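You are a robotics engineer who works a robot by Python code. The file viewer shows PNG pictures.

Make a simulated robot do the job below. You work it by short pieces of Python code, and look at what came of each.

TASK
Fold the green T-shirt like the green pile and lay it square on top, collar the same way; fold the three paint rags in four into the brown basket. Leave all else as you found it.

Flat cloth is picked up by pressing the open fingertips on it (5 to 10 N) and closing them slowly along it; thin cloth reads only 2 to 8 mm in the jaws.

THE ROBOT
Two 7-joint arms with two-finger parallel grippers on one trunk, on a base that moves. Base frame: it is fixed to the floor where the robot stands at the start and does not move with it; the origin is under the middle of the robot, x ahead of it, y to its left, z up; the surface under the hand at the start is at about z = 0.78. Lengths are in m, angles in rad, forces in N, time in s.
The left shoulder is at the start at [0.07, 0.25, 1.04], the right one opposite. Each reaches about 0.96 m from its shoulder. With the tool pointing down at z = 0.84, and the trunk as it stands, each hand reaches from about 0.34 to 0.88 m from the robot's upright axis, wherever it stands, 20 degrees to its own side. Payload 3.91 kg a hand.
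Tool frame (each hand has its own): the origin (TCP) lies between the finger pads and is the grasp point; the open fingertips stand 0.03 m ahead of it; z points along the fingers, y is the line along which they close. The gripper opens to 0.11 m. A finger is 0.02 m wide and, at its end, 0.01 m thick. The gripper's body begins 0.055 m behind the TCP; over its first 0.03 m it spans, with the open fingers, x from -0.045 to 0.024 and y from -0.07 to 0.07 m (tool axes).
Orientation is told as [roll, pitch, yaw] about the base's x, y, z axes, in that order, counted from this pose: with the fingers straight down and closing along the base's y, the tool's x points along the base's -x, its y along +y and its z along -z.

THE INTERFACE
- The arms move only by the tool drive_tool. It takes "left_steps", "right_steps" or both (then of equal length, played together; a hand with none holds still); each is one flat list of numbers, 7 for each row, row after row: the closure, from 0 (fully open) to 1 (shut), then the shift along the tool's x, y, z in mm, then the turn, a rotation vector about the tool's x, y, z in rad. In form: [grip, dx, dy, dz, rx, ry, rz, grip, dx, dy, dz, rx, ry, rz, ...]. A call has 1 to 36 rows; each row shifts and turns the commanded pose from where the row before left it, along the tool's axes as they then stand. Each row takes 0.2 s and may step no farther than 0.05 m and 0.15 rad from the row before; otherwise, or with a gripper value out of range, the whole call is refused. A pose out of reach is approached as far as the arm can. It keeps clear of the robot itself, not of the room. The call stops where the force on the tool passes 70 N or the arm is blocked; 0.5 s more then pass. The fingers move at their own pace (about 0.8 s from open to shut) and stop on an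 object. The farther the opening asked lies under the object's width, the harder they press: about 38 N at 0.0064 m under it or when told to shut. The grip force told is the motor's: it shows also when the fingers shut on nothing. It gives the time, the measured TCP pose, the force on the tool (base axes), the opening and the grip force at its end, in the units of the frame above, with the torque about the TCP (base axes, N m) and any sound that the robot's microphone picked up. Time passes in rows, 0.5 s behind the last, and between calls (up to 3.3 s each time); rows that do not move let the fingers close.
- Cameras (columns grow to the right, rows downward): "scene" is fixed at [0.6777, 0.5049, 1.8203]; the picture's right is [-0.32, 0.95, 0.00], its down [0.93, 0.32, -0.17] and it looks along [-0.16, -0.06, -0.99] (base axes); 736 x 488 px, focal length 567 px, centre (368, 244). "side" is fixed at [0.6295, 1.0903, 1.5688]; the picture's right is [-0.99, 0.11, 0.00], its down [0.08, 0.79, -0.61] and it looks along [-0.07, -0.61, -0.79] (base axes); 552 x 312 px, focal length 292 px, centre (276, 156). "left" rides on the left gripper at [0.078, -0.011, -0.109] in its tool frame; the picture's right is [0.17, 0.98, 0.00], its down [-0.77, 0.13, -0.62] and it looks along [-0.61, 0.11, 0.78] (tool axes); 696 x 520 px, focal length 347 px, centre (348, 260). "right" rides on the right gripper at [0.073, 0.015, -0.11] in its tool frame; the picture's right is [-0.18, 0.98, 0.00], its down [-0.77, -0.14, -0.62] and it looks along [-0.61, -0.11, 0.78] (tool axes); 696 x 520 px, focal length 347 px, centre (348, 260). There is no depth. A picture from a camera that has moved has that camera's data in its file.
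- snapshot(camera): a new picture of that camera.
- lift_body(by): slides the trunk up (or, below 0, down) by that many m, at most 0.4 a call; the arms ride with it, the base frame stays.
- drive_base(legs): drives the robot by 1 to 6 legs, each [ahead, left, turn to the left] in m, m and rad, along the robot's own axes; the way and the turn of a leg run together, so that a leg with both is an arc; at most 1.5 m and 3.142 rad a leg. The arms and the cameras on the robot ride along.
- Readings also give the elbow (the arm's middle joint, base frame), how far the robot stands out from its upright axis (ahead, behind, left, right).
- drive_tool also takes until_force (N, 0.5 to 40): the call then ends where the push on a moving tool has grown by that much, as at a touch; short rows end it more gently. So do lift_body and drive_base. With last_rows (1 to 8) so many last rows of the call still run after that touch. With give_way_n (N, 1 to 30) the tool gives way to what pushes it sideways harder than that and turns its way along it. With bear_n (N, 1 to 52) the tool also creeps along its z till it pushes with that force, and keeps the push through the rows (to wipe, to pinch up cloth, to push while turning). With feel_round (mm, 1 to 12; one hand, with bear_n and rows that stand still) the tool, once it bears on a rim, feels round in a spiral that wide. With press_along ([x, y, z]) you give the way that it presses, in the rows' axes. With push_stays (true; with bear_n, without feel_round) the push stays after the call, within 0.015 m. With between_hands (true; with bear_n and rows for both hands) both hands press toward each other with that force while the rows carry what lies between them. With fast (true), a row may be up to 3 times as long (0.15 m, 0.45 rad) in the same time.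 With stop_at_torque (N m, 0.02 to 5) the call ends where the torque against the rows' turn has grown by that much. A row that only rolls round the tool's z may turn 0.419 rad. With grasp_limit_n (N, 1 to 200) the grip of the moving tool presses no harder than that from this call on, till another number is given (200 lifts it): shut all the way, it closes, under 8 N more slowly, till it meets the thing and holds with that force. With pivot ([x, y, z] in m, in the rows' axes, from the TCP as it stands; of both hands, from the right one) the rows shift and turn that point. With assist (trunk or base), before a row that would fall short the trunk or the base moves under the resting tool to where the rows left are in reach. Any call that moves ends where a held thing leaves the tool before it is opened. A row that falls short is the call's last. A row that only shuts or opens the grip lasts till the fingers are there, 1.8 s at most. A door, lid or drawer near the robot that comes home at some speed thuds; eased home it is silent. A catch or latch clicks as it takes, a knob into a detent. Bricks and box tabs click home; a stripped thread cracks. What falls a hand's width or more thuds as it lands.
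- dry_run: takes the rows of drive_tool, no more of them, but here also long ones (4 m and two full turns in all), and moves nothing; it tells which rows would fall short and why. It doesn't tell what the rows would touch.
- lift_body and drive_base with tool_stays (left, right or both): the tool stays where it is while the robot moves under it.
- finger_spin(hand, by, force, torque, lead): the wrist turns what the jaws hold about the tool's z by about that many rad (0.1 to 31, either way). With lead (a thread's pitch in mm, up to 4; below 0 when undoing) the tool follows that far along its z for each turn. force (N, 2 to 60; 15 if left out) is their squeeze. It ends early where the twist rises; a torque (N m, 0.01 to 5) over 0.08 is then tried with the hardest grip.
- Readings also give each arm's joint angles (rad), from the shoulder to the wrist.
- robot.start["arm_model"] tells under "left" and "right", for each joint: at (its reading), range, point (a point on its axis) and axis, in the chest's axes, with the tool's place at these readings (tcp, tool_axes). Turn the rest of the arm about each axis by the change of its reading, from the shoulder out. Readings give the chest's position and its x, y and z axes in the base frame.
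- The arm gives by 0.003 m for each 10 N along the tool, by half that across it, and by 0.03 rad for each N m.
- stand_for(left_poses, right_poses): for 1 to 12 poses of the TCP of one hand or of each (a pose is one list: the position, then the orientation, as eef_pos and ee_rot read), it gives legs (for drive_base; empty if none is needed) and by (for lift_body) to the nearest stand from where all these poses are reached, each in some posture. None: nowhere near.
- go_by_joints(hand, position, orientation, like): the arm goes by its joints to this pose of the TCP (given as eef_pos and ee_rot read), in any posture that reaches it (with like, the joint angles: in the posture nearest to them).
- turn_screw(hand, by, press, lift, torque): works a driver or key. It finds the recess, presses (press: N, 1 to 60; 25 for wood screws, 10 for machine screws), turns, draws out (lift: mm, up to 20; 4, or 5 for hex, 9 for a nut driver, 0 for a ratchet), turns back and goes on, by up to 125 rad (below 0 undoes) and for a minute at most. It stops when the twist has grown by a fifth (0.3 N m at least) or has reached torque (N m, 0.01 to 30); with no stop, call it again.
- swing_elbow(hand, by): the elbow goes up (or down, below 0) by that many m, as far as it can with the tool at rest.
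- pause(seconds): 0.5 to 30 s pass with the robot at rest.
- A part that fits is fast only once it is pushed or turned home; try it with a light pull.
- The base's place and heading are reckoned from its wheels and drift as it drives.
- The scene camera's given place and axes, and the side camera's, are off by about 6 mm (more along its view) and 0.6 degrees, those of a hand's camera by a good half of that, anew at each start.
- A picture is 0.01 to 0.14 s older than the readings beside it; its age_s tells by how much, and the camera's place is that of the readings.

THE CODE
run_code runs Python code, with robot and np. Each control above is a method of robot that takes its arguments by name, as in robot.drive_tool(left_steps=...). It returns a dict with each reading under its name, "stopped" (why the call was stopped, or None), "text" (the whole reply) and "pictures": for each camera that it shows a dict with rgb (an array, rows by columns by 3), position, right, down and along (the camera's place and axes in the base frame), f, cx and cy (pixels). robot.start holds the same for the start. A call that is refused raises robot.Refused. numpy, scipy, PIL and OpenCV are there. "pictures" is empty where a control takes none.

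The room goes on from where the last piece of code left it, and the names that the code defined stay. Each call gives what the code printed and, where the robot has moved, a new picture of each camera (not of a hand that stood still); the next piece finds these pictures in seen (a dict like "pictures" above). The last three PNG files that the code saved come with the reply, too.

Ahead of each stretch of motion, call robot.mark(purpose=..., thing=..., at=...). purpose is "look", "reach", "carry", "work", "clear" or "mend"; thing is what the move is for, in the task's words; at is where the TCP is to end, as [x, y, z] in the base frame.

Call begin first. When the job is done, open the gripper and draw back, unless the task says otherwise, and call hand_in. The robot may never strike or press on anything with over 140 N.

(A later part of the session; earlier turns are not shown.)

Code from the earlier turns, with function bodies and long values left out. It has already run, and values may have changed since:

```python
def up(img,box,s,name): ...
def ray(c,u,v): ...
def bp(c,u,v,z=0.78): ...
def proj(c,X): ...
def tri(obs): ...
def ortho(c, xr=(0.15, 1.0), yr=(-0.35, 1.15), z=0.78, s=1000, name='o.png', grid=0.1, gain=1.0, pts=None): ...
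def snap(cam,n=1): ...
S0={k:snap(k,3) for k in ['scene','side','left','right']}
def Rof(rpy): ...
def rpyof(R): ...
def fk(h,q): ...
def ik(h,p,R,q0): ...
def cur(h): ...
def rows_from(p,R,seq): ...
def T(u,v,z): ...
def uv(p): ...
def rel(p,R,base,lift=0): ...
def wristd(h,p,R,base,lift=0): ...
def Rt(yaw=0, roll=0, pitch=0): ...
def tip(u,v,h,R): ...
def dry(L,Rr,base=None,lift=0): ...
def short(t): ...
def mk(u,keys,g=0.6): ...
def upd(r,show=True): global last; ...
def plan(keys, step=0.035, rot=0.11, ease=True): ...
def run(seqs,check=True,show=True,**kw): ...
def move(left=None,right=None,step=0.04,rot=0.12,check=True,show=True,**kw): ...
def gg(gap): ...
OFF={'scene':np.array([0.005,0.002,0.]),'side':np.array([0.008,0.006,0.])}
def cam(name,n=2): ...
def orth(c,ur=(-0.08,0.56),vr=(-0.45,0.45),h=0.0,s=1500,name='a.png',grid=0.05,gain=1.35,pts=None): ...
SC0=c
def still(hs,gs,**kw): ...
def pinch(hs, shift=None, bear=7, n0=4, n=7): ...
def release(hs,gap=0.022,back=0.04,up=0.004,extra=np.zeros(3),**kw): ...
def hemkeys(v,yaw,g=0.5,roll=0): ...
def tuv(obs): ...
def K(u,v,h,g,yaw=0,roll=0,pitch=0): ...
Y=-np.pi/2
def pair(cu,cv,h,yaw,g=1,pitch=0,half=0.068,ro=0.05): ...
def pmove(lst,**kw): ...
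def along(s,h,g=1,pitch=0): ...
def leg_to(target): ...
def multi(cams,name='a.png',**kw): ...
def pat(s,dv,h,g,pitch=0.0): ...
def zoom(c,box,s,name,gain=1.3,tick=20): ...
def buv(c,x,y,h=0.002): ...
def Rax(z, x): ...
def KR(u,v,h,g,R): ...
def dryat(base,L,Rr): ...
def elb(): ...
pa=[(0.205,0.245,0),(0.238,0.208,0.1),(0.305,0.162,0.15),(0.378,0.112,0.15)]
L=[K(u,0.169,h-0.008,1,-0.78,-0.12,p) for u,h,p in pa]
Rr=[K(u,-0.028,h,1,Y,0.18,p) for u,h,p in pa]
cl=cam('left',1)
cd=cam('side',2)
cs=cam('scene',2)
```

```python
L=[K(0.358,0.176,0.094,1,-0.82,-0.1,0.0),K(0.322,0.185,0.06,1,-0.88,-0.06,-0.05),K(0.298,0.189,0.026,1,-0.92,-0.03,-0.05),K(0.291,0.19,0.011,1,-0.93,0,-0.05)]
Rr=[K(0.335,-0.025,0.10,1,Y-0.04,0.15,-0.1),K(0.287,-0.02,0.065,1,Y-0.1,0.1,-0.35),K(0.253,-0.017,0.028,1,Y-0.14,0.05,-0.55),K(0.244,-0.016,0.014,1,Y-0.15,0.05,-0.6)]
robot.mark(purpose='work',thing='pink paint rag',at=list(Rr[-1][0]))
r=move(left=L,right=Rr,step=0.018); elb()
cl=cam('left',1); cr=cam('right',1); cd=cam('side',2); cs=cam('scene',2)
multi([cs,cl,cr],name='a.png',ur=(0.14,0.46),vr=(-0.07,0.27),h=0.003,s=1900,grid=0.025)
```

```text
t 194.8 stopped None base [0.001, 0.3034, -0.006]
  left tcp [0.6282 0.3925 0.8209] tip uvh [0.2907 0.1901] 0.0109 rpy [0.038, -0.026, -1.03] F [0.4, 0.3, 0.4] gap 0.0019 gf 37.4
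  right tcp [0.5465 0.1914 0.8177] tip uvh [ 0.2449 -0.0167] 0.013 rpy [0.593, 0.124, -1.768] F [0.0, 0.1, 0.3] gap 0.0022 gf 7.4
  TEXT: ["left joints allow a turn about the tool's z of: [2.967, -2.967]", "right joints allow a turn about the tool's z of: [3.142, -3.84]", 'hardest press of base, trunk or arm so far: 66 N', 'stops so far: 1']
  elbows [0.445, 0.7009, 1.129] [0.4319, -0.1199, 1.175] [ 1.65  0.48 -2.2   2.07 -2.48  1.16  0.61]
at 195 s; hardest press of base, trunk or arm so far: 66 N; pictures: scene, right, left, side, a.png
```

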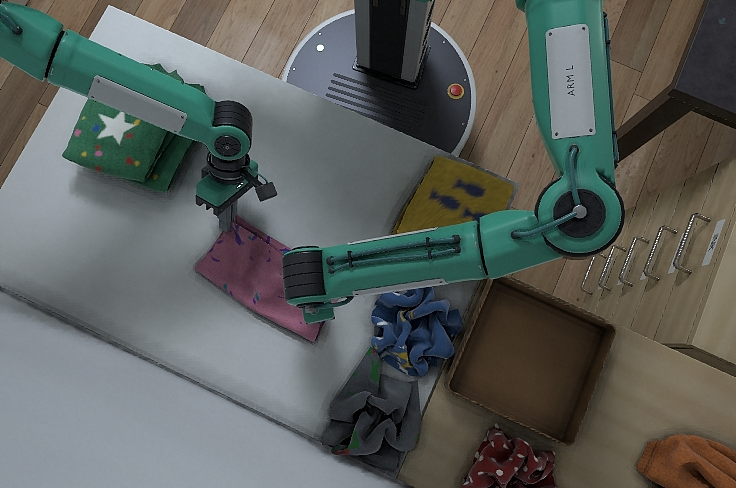

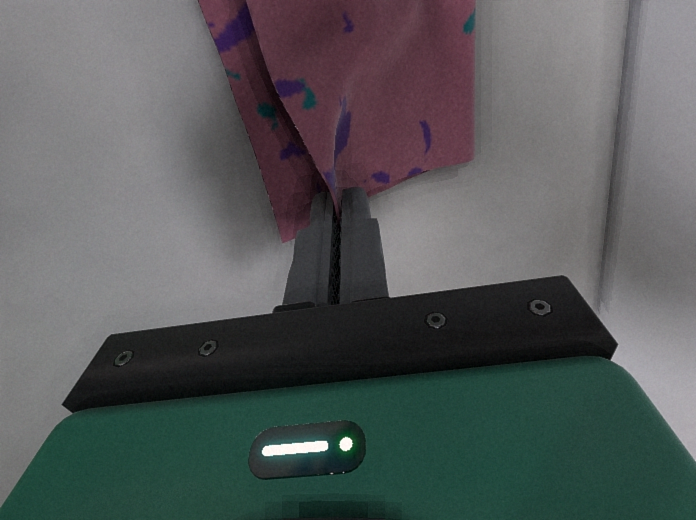

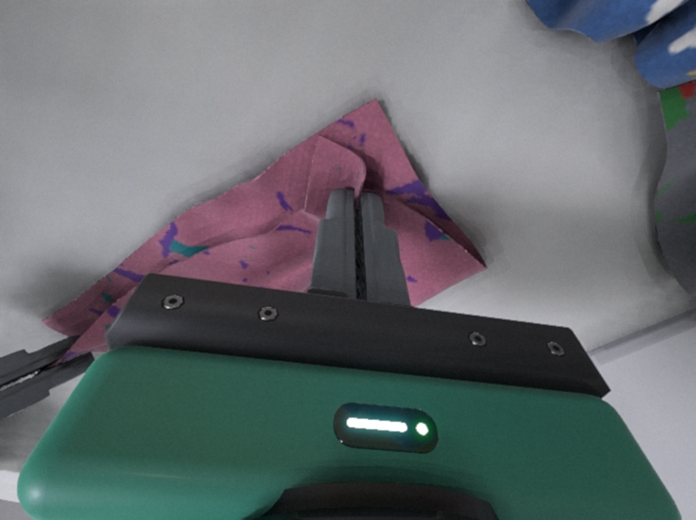

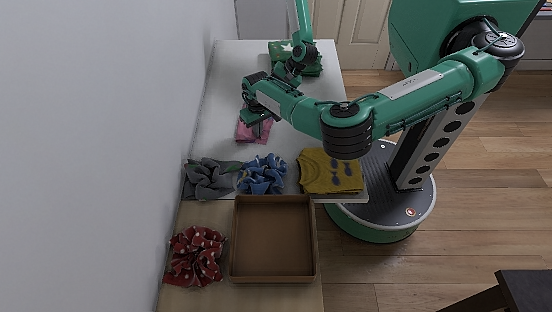

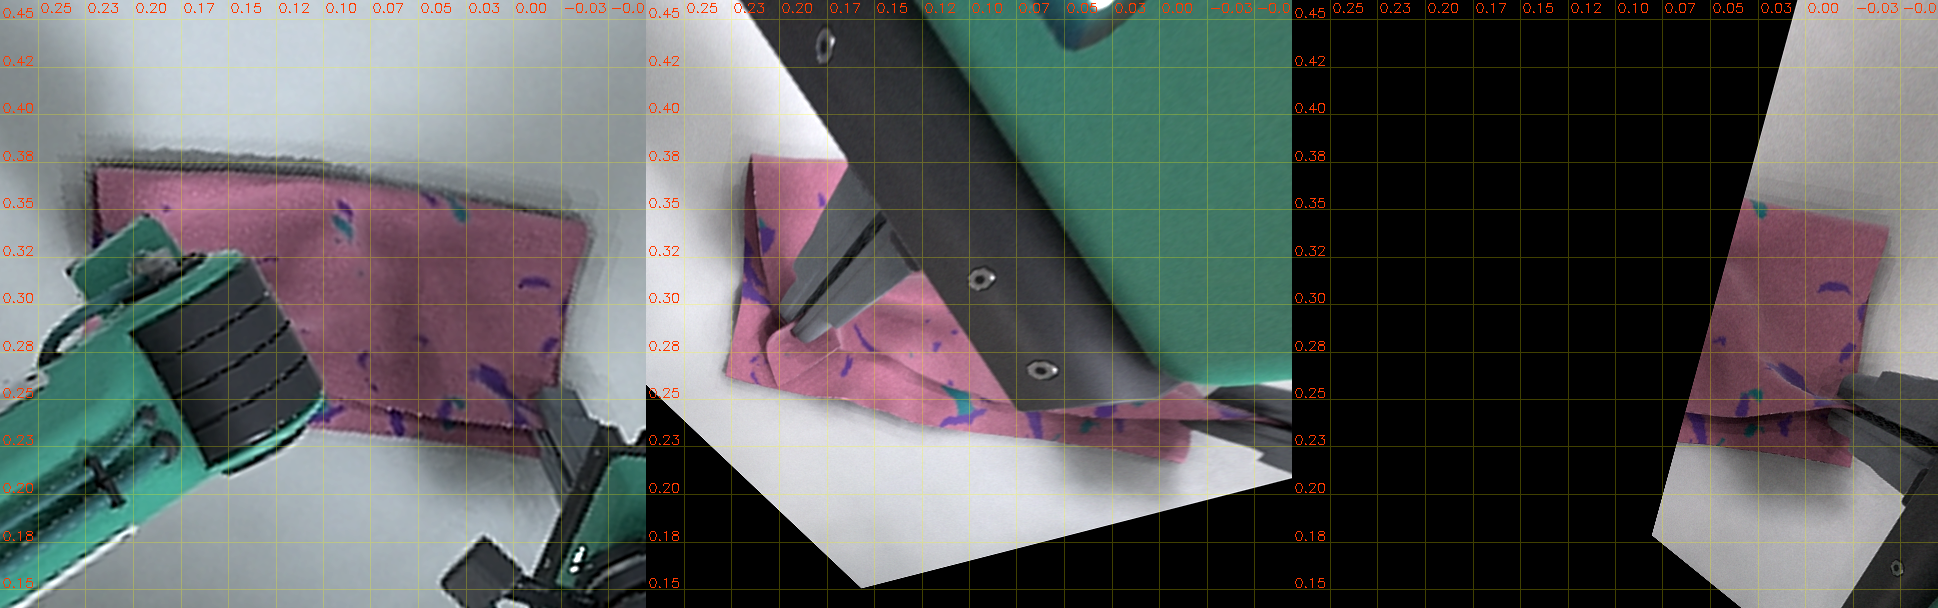

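```python
move(left=[K(0.286,0.194,0.009,1,-0.93,0,-0.05)],right=[K(0.237,-0.014,0.012,1,Y-0.15,0.05,-0.6)],step=0.006,show=False)
robot.mark(purpose='clear',thing='pink paint rag',at=list(K(0.2,-0.1,0.16,1,Y,0,-0.2)[0]))
release(['left','right'],gap=0.024,back=0.045,up=0.005,show=False)
robot.mark(purpose='reach',thing='pink paint rag',at=list(K(0.3,0.1,0.004,1,-0.15)[0]))
g=gg(0.05)
r=move(left=[K(0.29,0.16,0.08,g,-0.6),K(0.295,0.105,0.08,g,-0.15)],right=[K(0.19,-0.05,0.11,0.8,Y,0.05,-0.35),K(0.16,-0.1,0.17,0.8,Y,0.1,0)]); elb()
cl=cam('left',1); cr=cam('right',2); cd=cam('side',2); cs=cam('scene',2)
multi([cs,cl],name='a.png',ur=(0.14,0.46),vr=(-0.07,0.27),h=0.003,s=2200,grid=0.025)
```

```text
t 199.4 stopped None base [0.001, 0.3035, -0.006]
  left tcp [0.6253 0.3063 0.89  ] tip uvh [0.2948 0.1041] 0.08 rpy [0.002, 0.007, -0.249] F [0.9, 0.5, 0.1] gap 0.0499 gf 0.1
  right tcp [0.4702 0.1135 0.9804] tip uvh [ 0.1596 -0.1001] 0.1706 rpy [-0.003, 0.105, -1.675] F [-0.1, -0.1, 0.0] gap 0.022 gf 0.1
  TEXT: ["left joints allow a turn about the tool's z of: [3.84, -2.094]", "right joints allow a turn about the tool's z of: [3.316, -2.793]", 'hardest press of base, trunk or arm so far: 66 N', 'stops so far: 1']
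  elbows [0.466, 0.6328, 1.1611] [0.3241, -0.2331, 1.2731] [ 2.05  0.83 -2.08  2.17 -1.35  1.18 -0.25]
at 199 s; hardest press of base, trunk or arm so far: 66 N; pictures: scene, right, left, side, a.png
```

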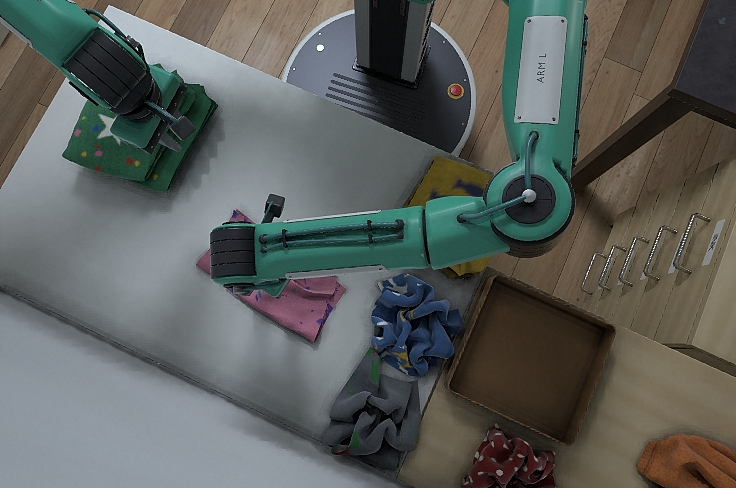

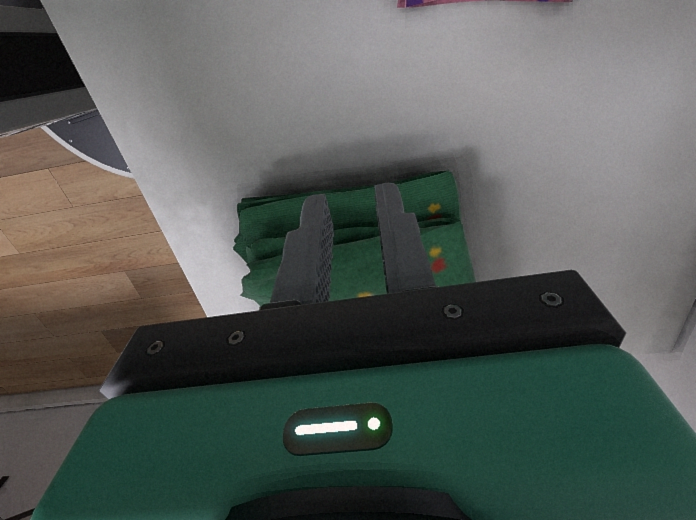

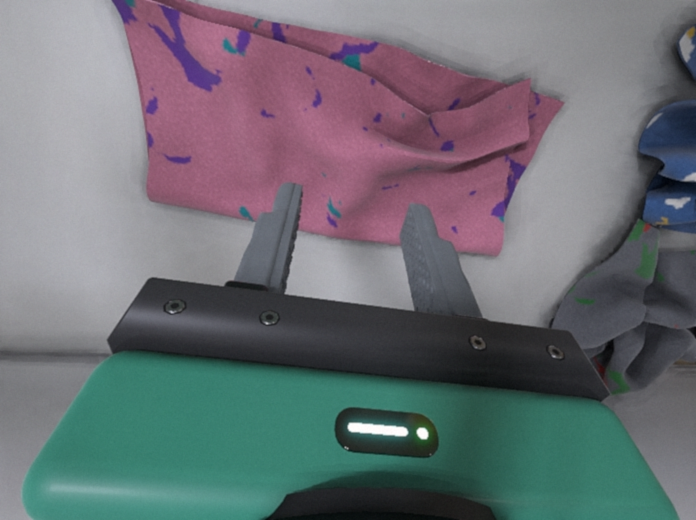

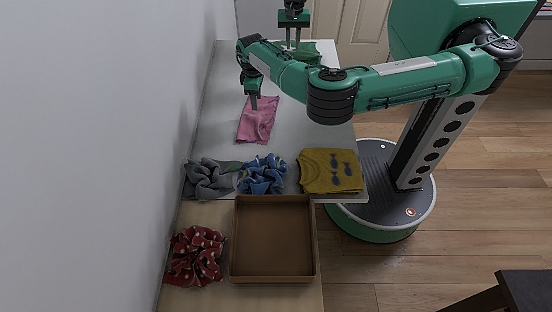

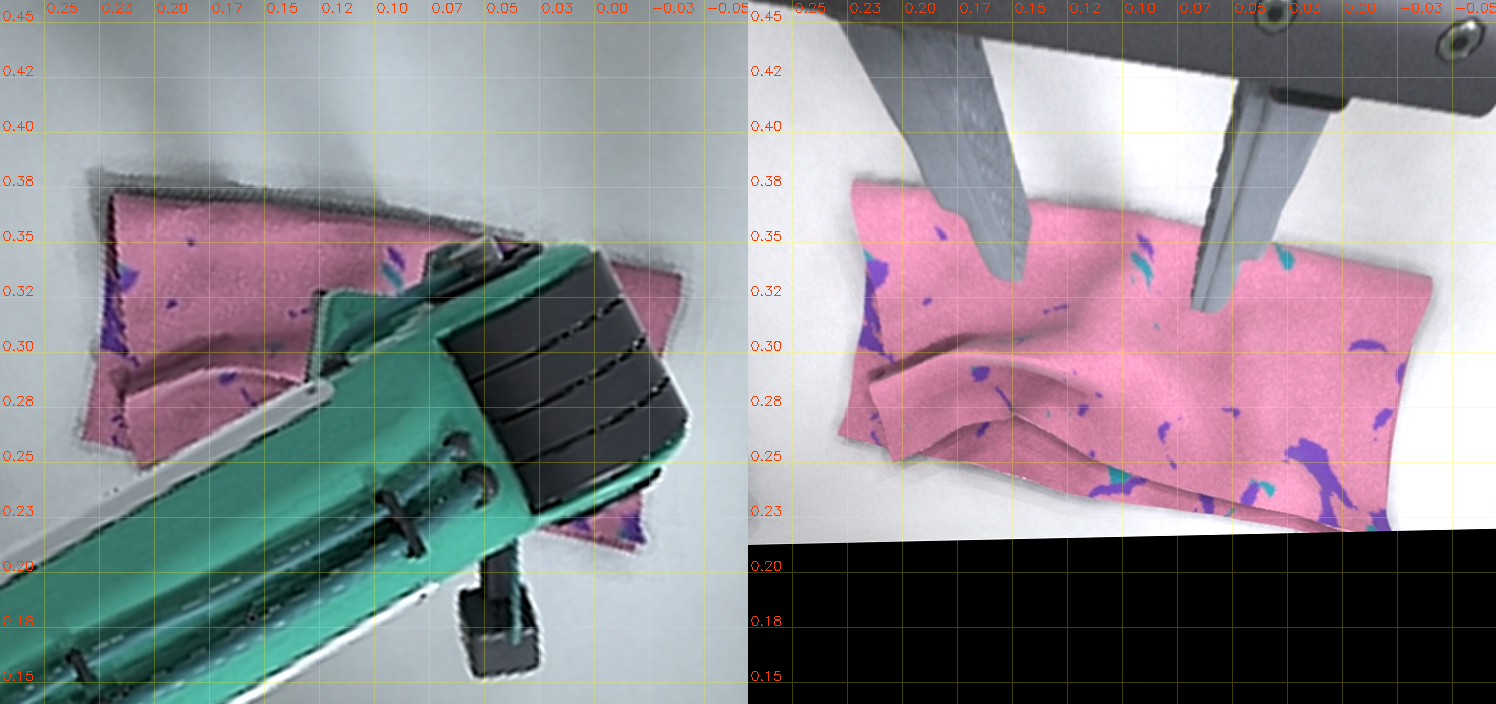

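```python
SD0=dict(S0['side']); SD0['position']=SD0['position']+OFF['side']
zoom(SC0,(430,255,640,460),5,'a.png',gain=1.9,tick=10)
zoom(SD0,(215,180,330,295),9,'b.png',gain=1.9,tick=10)
```

```text
at 199 s; hardest press of base, trunk or arm so far: 66 N; pictures: a.png, b.png
```

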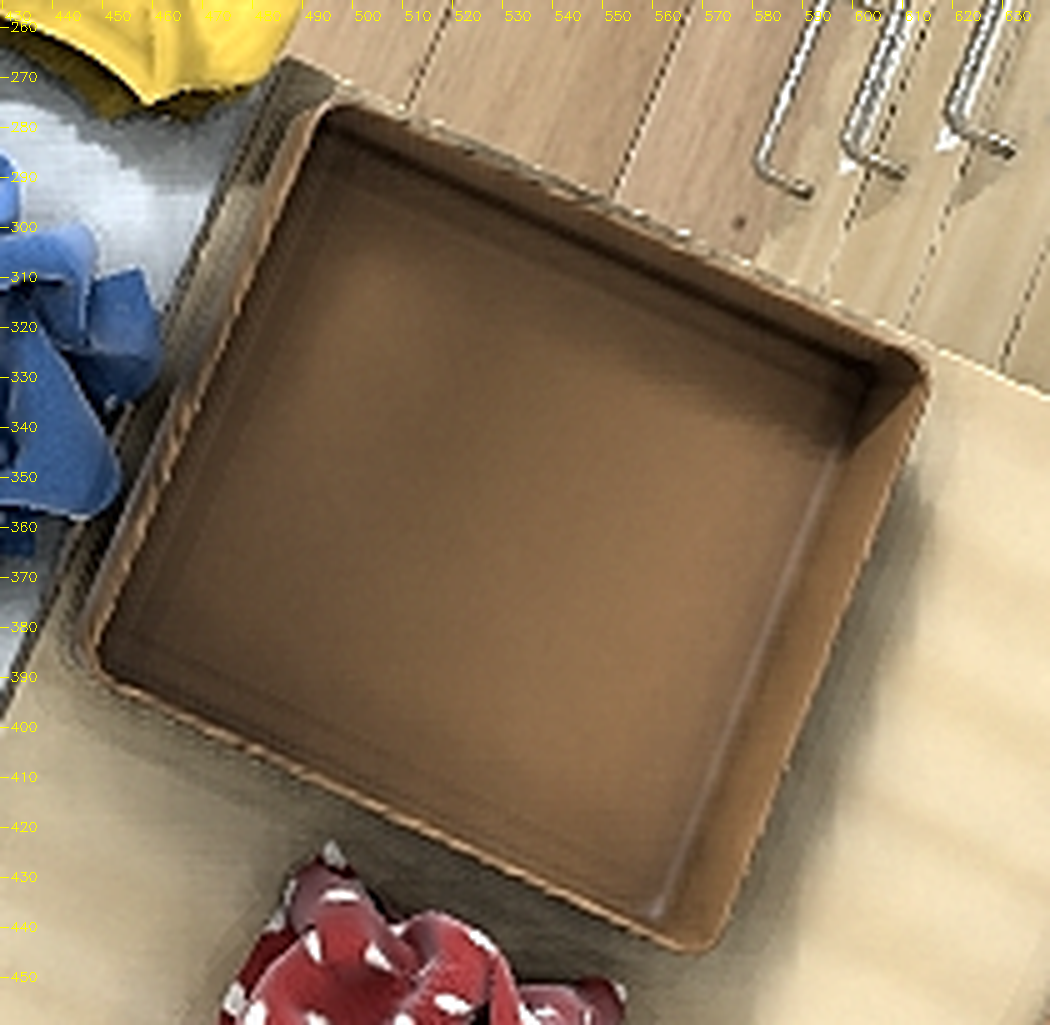

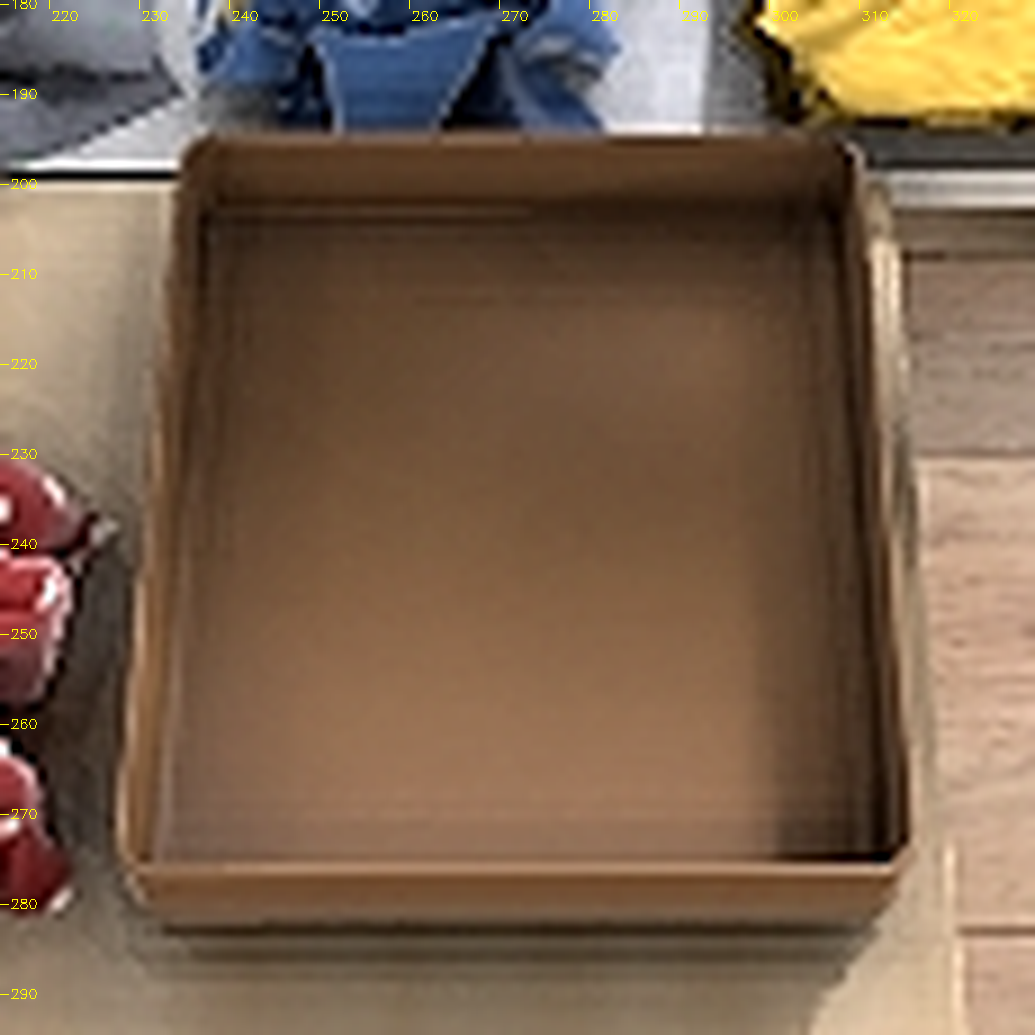

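```python
for nm,a,b in [('near right',(495,276),(309,195.5)),('near left',(614.5,327.5),(315,275)),('far left',(571,443.5),(228.8,275)),('far right',(448,386.5),(235.5,195.5))]:
    print(nm,tuv([(SC0,*a),(SD0,*b)]))
for h in(0.0,-0.01,-0.02,-0.03): print(h,'floor left edge scene',buv(SC0,575,402,h),' floor right edge side',buv(SD0,270,203,h),'outer bottom left side',buv(SD0,270,283,h))
print('wood corner',buv(SC0,487,266,0),buv(SC0,615,325,0),buv(SD0,320,275,0),tuv([(SC0,487,266),(SD0,313,199.5)]))
for yaw in(-0.17,):
    print(dry([K(0.296,0.0975,0.004,0.5,-0.17),K(0.29,0.12,0.2,1,-0.1),K(0.24,0.4,0.22,1,0),K(0.23,0.53,0.13,1,0),K(0.23,0.64,0.01,1,0,-0.25)],None))
```

```text
near right (array([0.1316, 0.4653, 0.044 ]), [array([ 0.4, -1.2]), array([-0.8,  0.1])])
near left (array([0.1318, 0.6881, 0.0459]), [array([-0. ,  0.2]), array([ 0.1, -0. ])])
far left (array([0.3427, 0.6873, 0.0486]), [array([ 0. , -0.1]), array([-0.1,  0. ])])
far right (array([0.3433, 0.4642, 0.0458]), [array([-0. ,  0.2]), array([ 0.1, -0. ])])
0.0 floor left edge scene [0.2746 0.6871]  floor right edge side [0.2439 0.4648] outer bottom left side [0.2428 0.6943]
-0.01 floor left edge scene [0.2741 0.6907]  floor right edge side [0.2441 0.4593] outer bottom left side [0.243  0.6918]
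-0.02 floor left edge scene [0.2735 0.6943]  floor right edge side [0.2443 0.4539] outer bottom left side [0.2431 0.6893]
-0.03 floor left edge scene [0.273 0.698]  floor right edge side [0.2445 0.4485] outer bottom left side [0.2433 0.6868]
wood corner [0.1141 0.4518] [0.1177 0.7048] [0.113  0.6756] (array([ 0.1126,  0.4522, -0.0031]), [array([ 0.1, -0.4]), array([-0.2,  0.1])])
every row is in reach
at 199 s; hardest press of base, trunk or arm so far: 66 N; pictures: scene, side
```

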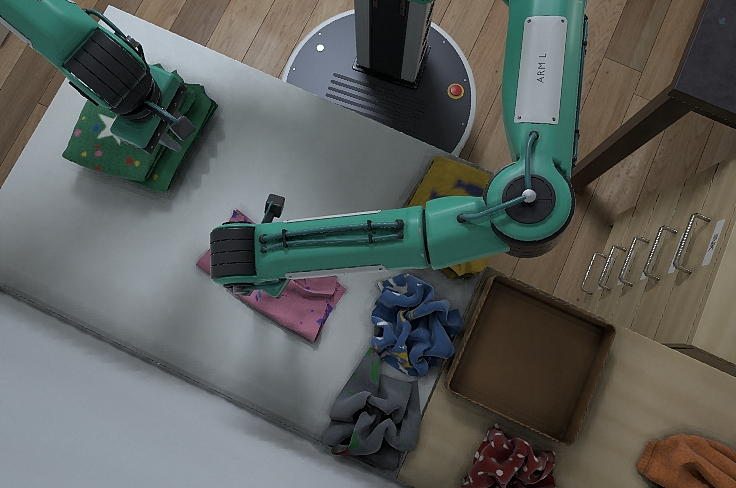

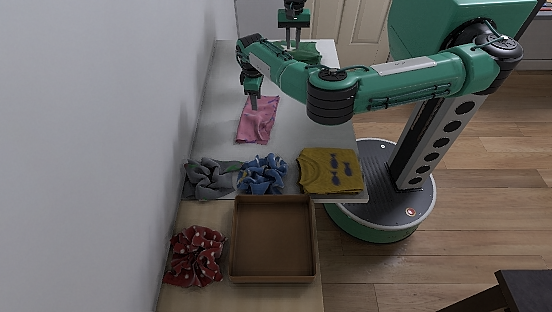

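```python
g=gg(0.052)
robot.mark(purpose='reach',thing='pink paint rag',at=list(K(0.296,0.0975,0.004,g,-0.17)[0]))
move(left=[K(0.296,0.0985,0.04,g,-0.17),K(0.296,0.0975,0.008,g,-0.17)],step=0.025,show=False)
r=pinch(['left'],n=8)
```

```text
pressed 0 [('left', [0.6, 0.1, 8.1], np.float64(0.0027))]
t 205.8 stopped None base [0.001, 0.3035, -0.006]
  left tcp [0.627  0.3002 0.8127] tip uvh [0.2975 0.098 ] 0.0027 rpy [-0.002, -0.009, -0.269] F [0.9, -0.5, 5.7] gap 0.0031 gf 36.8
  right tcp [0.4698 0.1136 0.9802] tip uvh [ 0.1592 -0.1001] 0.1704 rpy [-0.002, 0.103, -1.675] F [-0.2, -0.2, -0.2] gap 0.022 gf 0.0
  TEXT: ["left joints allow a turn about the tool's z of: [3.84, -2.094]", 'hardest press of base, trunk or arm so far: 66 N', 'stops so far: 1']
at 206 s; hardest press of base, trunk or arm so far: 66 N; pictures: scene, left, side
```

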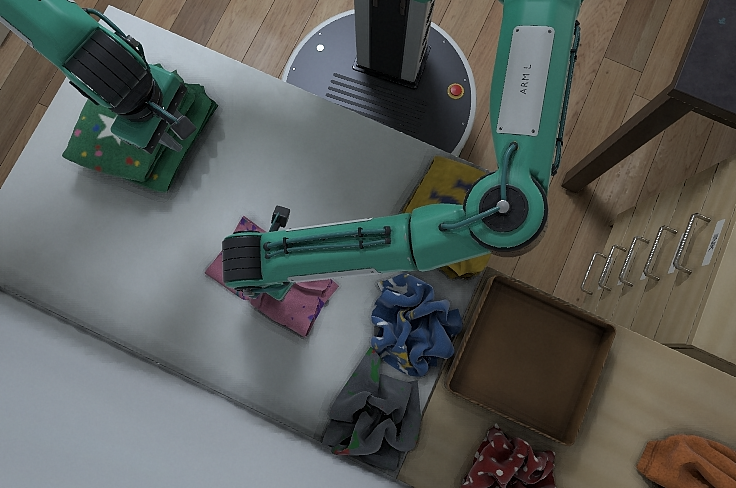

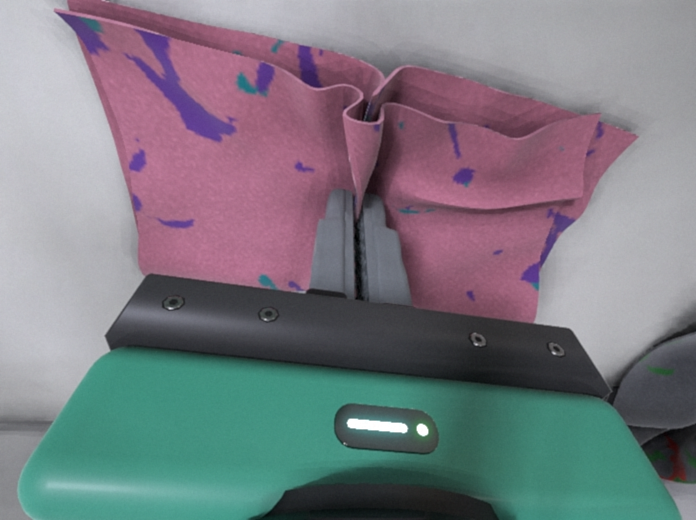

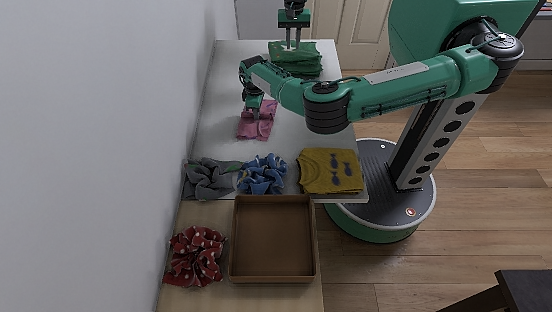

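```python
robot.mark(purpose='carry',thing='pink paint rag',at=list(K(0.2375,0.622,0.015,1,0,-0.35)[0]))
r=move(left=[K(0.297,0.098,0.05,1,-0.17),K(0.292,0.115,0.15,1,-0.15),K(0.27,0.25,0.205,1,-0.08),K(0.245,0.44,0.2,1,0),K(0.2375,0.525,0.17,1,0)],step=0.032); elb()
cl=cam('left',1); cd=cam('side',2)
zoom(cd,(220,130,330,290),6,'a.png',gain=1.6,tick=10)
```

```text
t 210.8 stopped None base [0.001, 0.3035, -0.006]
  left tcp [0.609  0.7305 0.9779] tip uvh [0.2367 0.5245] 0.1679 rpy [0.0, 0.005, -0.103] F [0.7, 0.1, 0.1] gap 0.0031 gf 36.1
  right tcp [0.4699 0.1152 0.9804] tip uvh [ 0.1591 -0.0985] 0.1706 rpy [-0.004, 0.101, -1.676] F [0.3, 0.0, 0.1] gap 0.022 gf 0.0
  TEXT: ["left joints allow a turn about the tool's z of: [3.316, -2.618]", 'hardest press of base, trunk or arm so far: 66 N', 'stops so far: 1']
  elbows [0.2751, 0.8968, 1.188] [0.3261, -0.2331, 1.2741] [ 2.04  0.83 -2.08  2.17 -1.36  1.18 -0.25]
at 211 s; hardest press of base, trunk or arm so far: 66 N; pictures: scene, left, side, a.png
```

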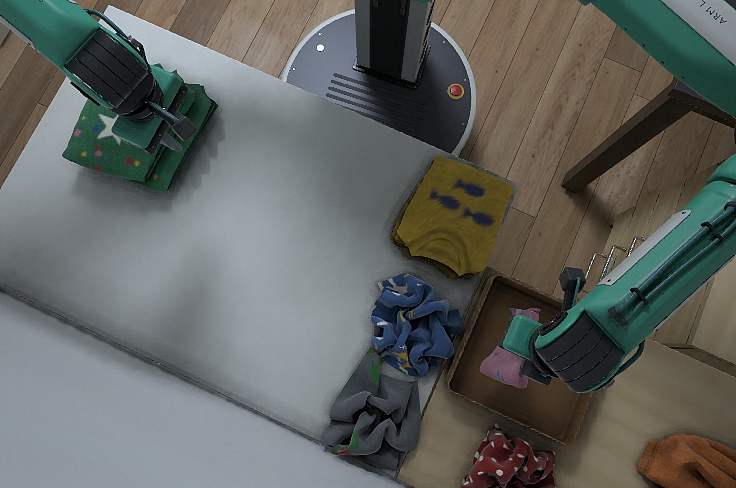

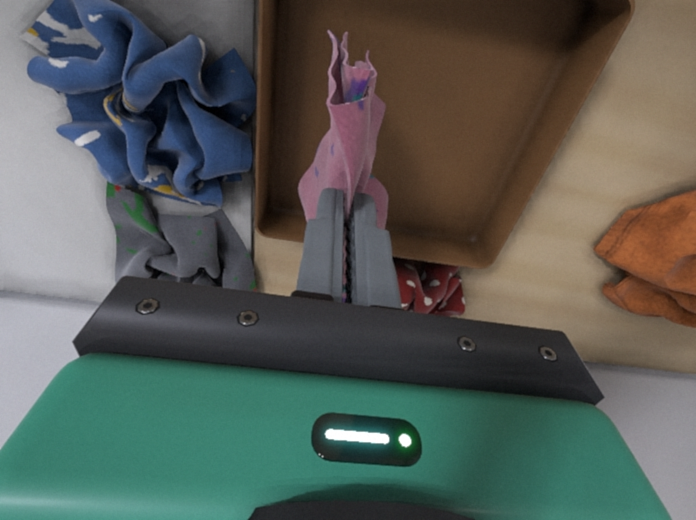

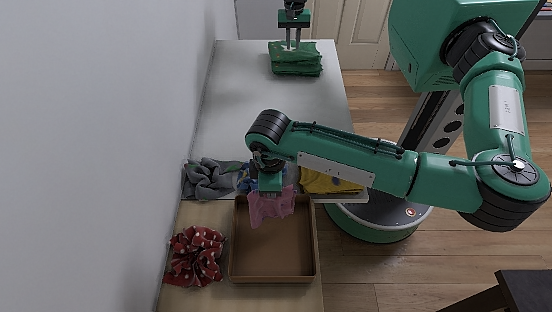

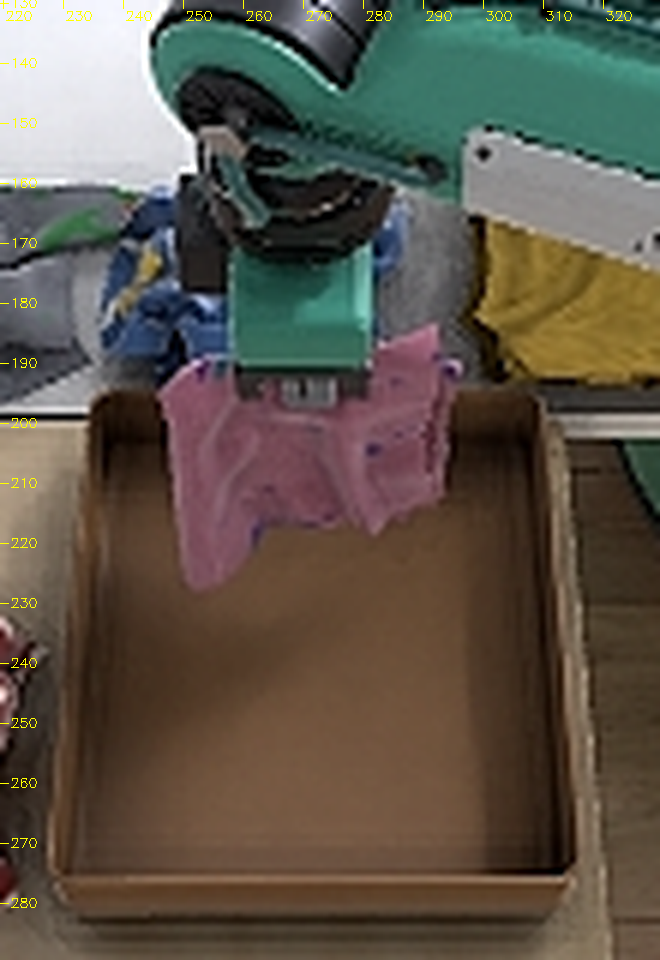

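```python
pa=[(0.502,0.135,-0.2),(0.505,0.112,-0.35),(0.545,0.098,-0.4),(0.59,0.068,-0.4),(0.618,0.035,-0.38),(0.628,0.016,-0.35)]
r=move(left=[K(0.2375,v,h,1,0,ro) for v,h,ro in pa],step=0.016)
cl=cam('left',1); cd=cam('side',2)
zoom(cd,(220,180,330,290),7,'a.png',gain=1.6,tick=10)
```

```text
t 215.5 stopped None base [0.001, 0.3034, -0.006]
  left tcp [0.6211 0.8438 0.8244] tip uvh [0.2377 0.6282] 0.0162 rpy [-0.347, -0.001, -0.094] F [0.9, 0.4, 1.5] gap 0.0031 gf 36.1
  right tcp [0.4699 0.1153 0.9806] tip uvh [ 0.1592 -0.0984] 0.1708 rpy [-0.002, 0.101, -1.676] F [0.1, 0.1, 0.0] gap 0.022 gf 0.0
  TEXT: ["left joints allow a turn about the tool's z of: [2.793, -3.316]", 'hardest press of base, trunk or arm so far: 66 N', 'stops so far: 1']
at 216 s; hardest press of base, trunk or arm so far: 66 N; pictures: scene, left, side, a.png
```

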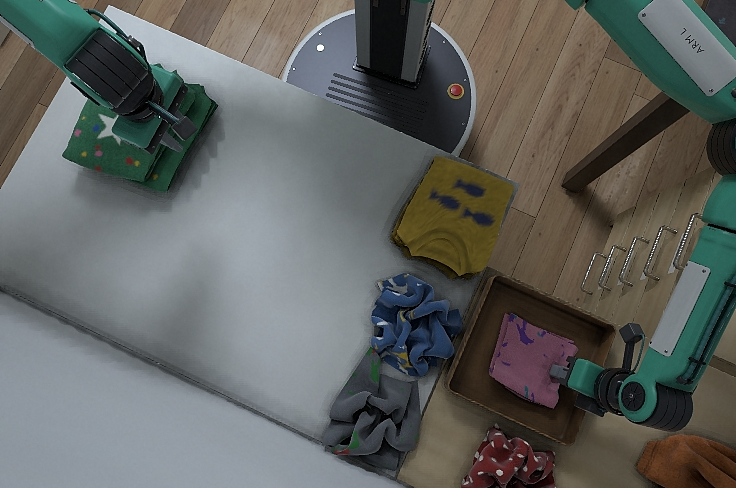

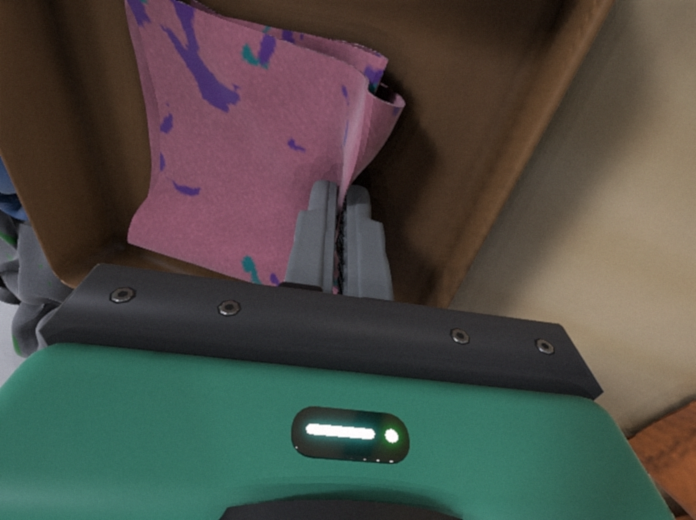

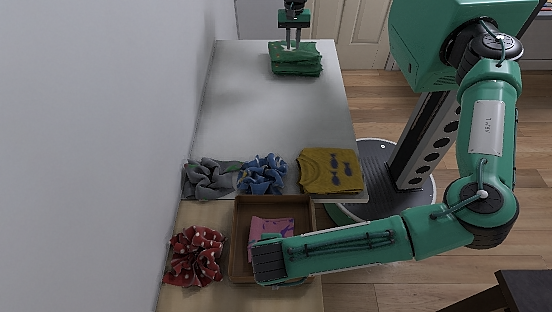

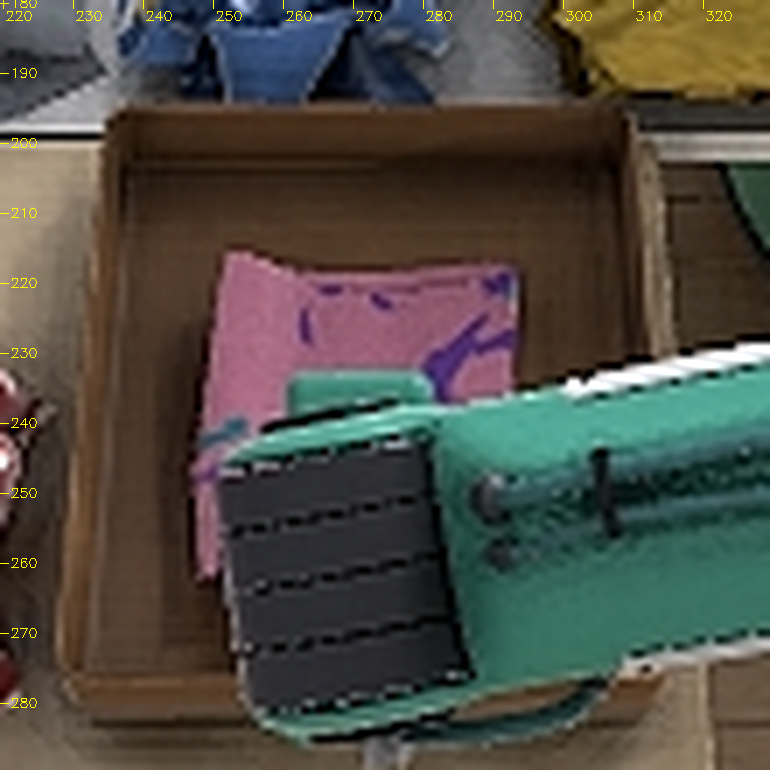

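```python
robot.mark(purpose='clear',thing='pink paint rag',at=list(K(0.2,0.42,0.17,0.6,0)[0]))
release(['left'],gap=0.022,back=0.045,up=0.005,show=False)
r=move(left=[K(0.232,0.62,0.11,0.7,0,-0.2),K(0.2,0.45,0.17,0.55,0,0)],step=0.035); elb()
cl=cam('left',2); cd=cam('side',2); cs=cam('scene',2); cr=cam('right',2)
zoom(cd,(220,180,330,290),7,'a.png',gain=1.6,tick=10)
zoom(cd,(255,25,340,90),11,'b.png',gain=1.7,tick=10)
zoom(cs,(50,40,230,200),6,'c.png',gain=1.8,tick=10)
```

```text
t 219.4 stopped None base [0.001, 0.3035, -0.006]
  left tcp [0.5639 0.6597 0.9795] tip uvh [0.1991 0.4496] 0.1695 rpy [0.002, -0.004, -0.101] F [0.6, 0.6, 0.3] gap 0.049 gf 0.1
  right tcp [0.4698 0.1153 0.9804] tip uvh [ 0.1591 -0.0984] 0.1706 rpy [-0.002, 0.101, -1.676] F [-0.3, -0.4, -0.2] gap 0.022 gf 0.1
  TEXT: ["left joints allow a turn about the tool's z of: [3.665, -2.269]", 'hardest press of base, trunk or arm so far: 66 N', 'stops so far: 1']
  elbows [0.2752, 0.896, 1.1879] [0.3249, -0.233, 1.2719] [ 2.05  0.83 -2.07  2.17 -1.35  1.18 -0.25]
at 219 s; hardest press of base, trunk or arm so far: 66 N; pictures: scene, left, side, a.png, b.png, c.png
```

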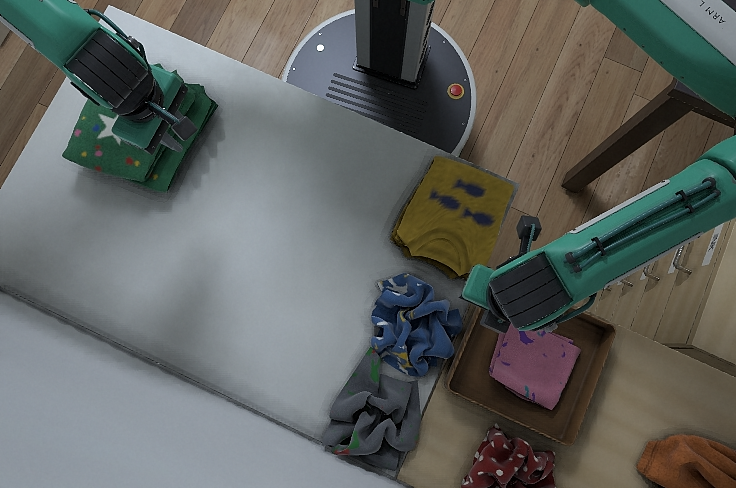

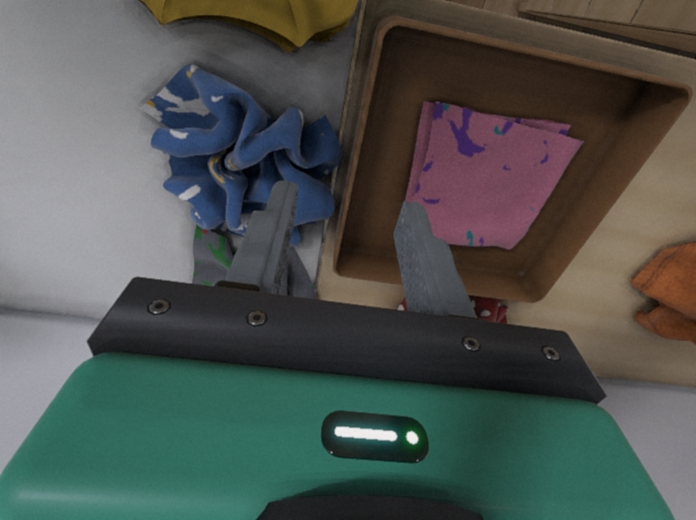

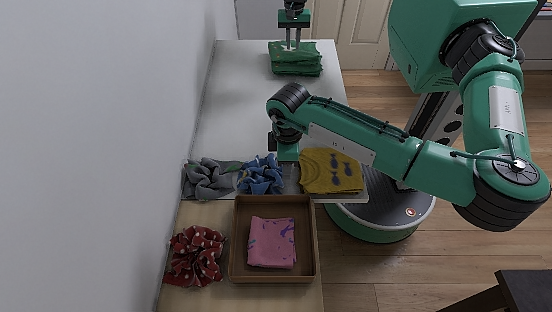

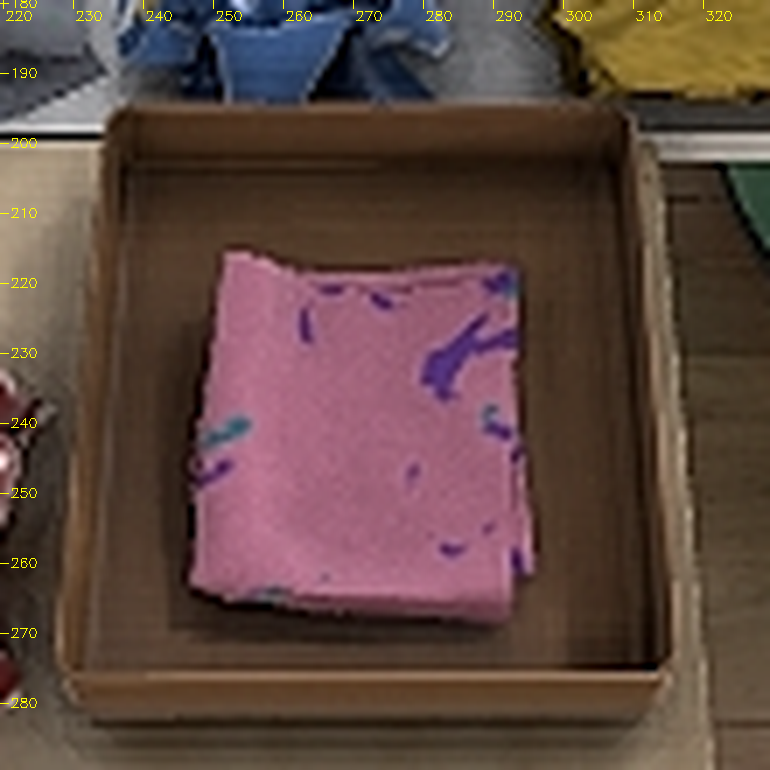

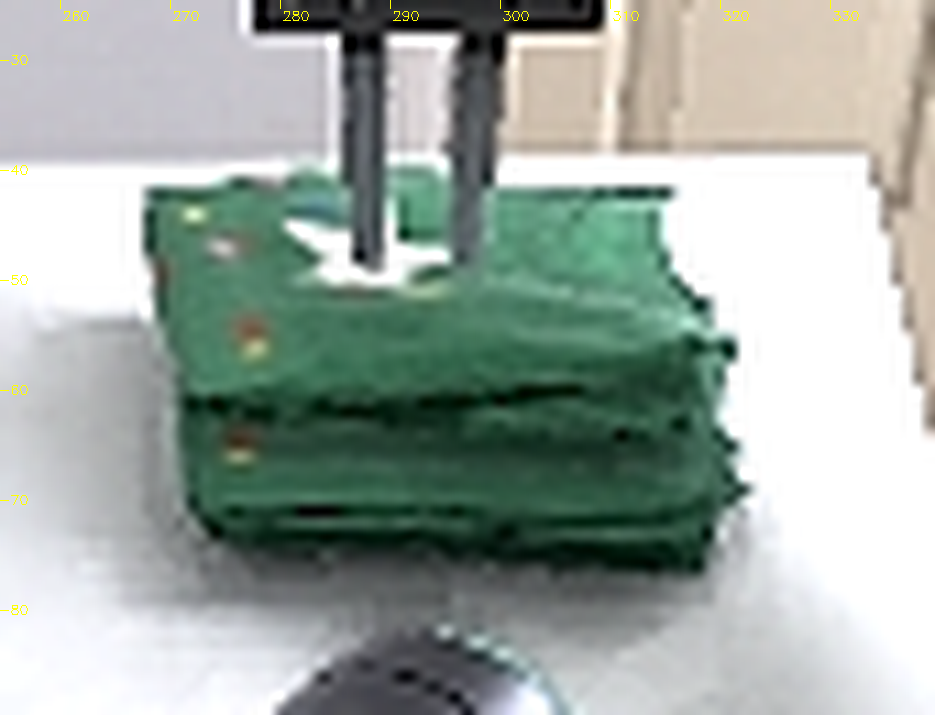

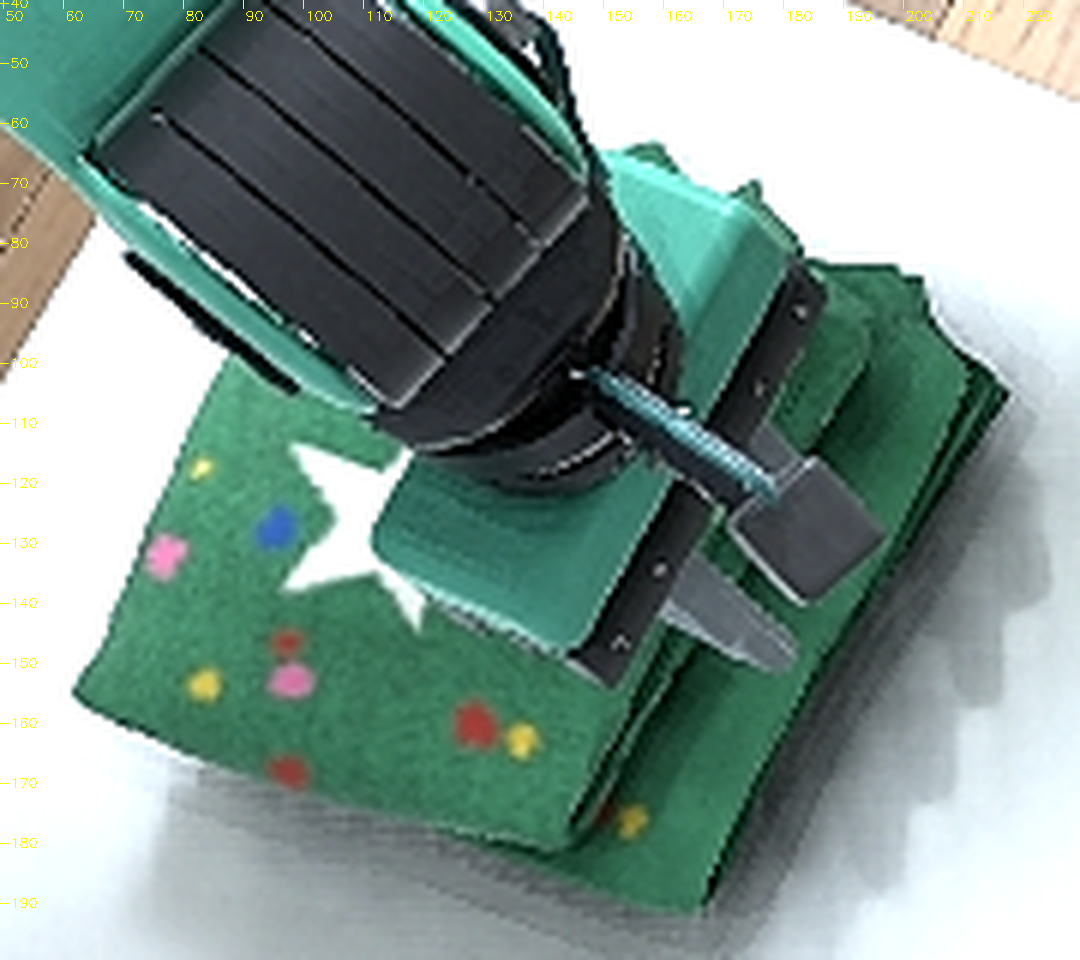

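```python
print('pile near-left bottom now',buv(cs,217,105.5,0.002),'start',buv(SC0,189.5,80,0.002))
print('pile yellow dot now',tuv([(cs,154.5,176.3),(cd,276.3,66)]))
zoom(SC0,(50,40,230,200),6,'a.png',gain=1.8,tick=10)
zoom(SD0,(255,25,340,90),11,'b.png',gain=1.7,tick=10)
print('my yellow dot',tuv([(cs,136.3,163),(cd,277.8,56)]))
print('my yellow dot R',tuv([(cs,83.5,153.5),(cd,272.2,44)]))
print('my pink',tuv([(cs,98,153),(cd,275,47)]))
print('my far-right corner',tuv([(cs,61.5,155),(cd,267.7,41.8)]))
print('my far-left corner',tuv([(cs,142.5,181.5),(cd,271.5,60.5)]))
print('pile far-left corner',tuv([(cs,166,191.5),(cd,272.5,70.5)]))
print('my R collar tip',tuv([(cs,122,56),(cd,315.8,42)]))
```

```text
pile near-left bottom now [ 0.0411 -0.1454] start [ 0.0162 -0.2185]
pile yellow dot now (array([ 0.2202, -0.1726,  0.0355]), [array([ 0.1, -0.4]), array([-0.2,  0. ])])
my yellow dot (array([ 0.2144, -0.1994,  0.0659]), [array([ 0.3, -0.8]), array([-0.4,  0.1])])
my yellow dot R (array([ 0.238 , -0.2961,  0.0628]), [array([ 0.2, -0.7]), array([-0.3,  0.1])])
my pink (array([ 0.2259, -0.2732,  0.0621]), [array([ 0.3, -0.9]), array([-0.4,  0.1])])
my far-right corner (array([ 0.2572, -0.3407,  0.047 ]), [array([-0.1,  0.1]), array([ 0.1, -0. ])])
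my far-left corner (array([ 0.2404, -0.1755,  0.0606]), [array([ 0.1, -0.4]), array([-0.2,  0. ])])
pile far-left corner (array([ 0.2367, -0.1391,  0.037 ]), [array([ 0.2, -0.5]), array([-0.2,  0. ])])
my R collar tip (array([ 0.0388, -0.3331,  0.049 ]), [array([ 0.2, -0.7]), array([-0.3,  0.1])])
at 219 s; hardest press of base, trunk or arm so far: 66 N; pictures: a.png, b.png
```

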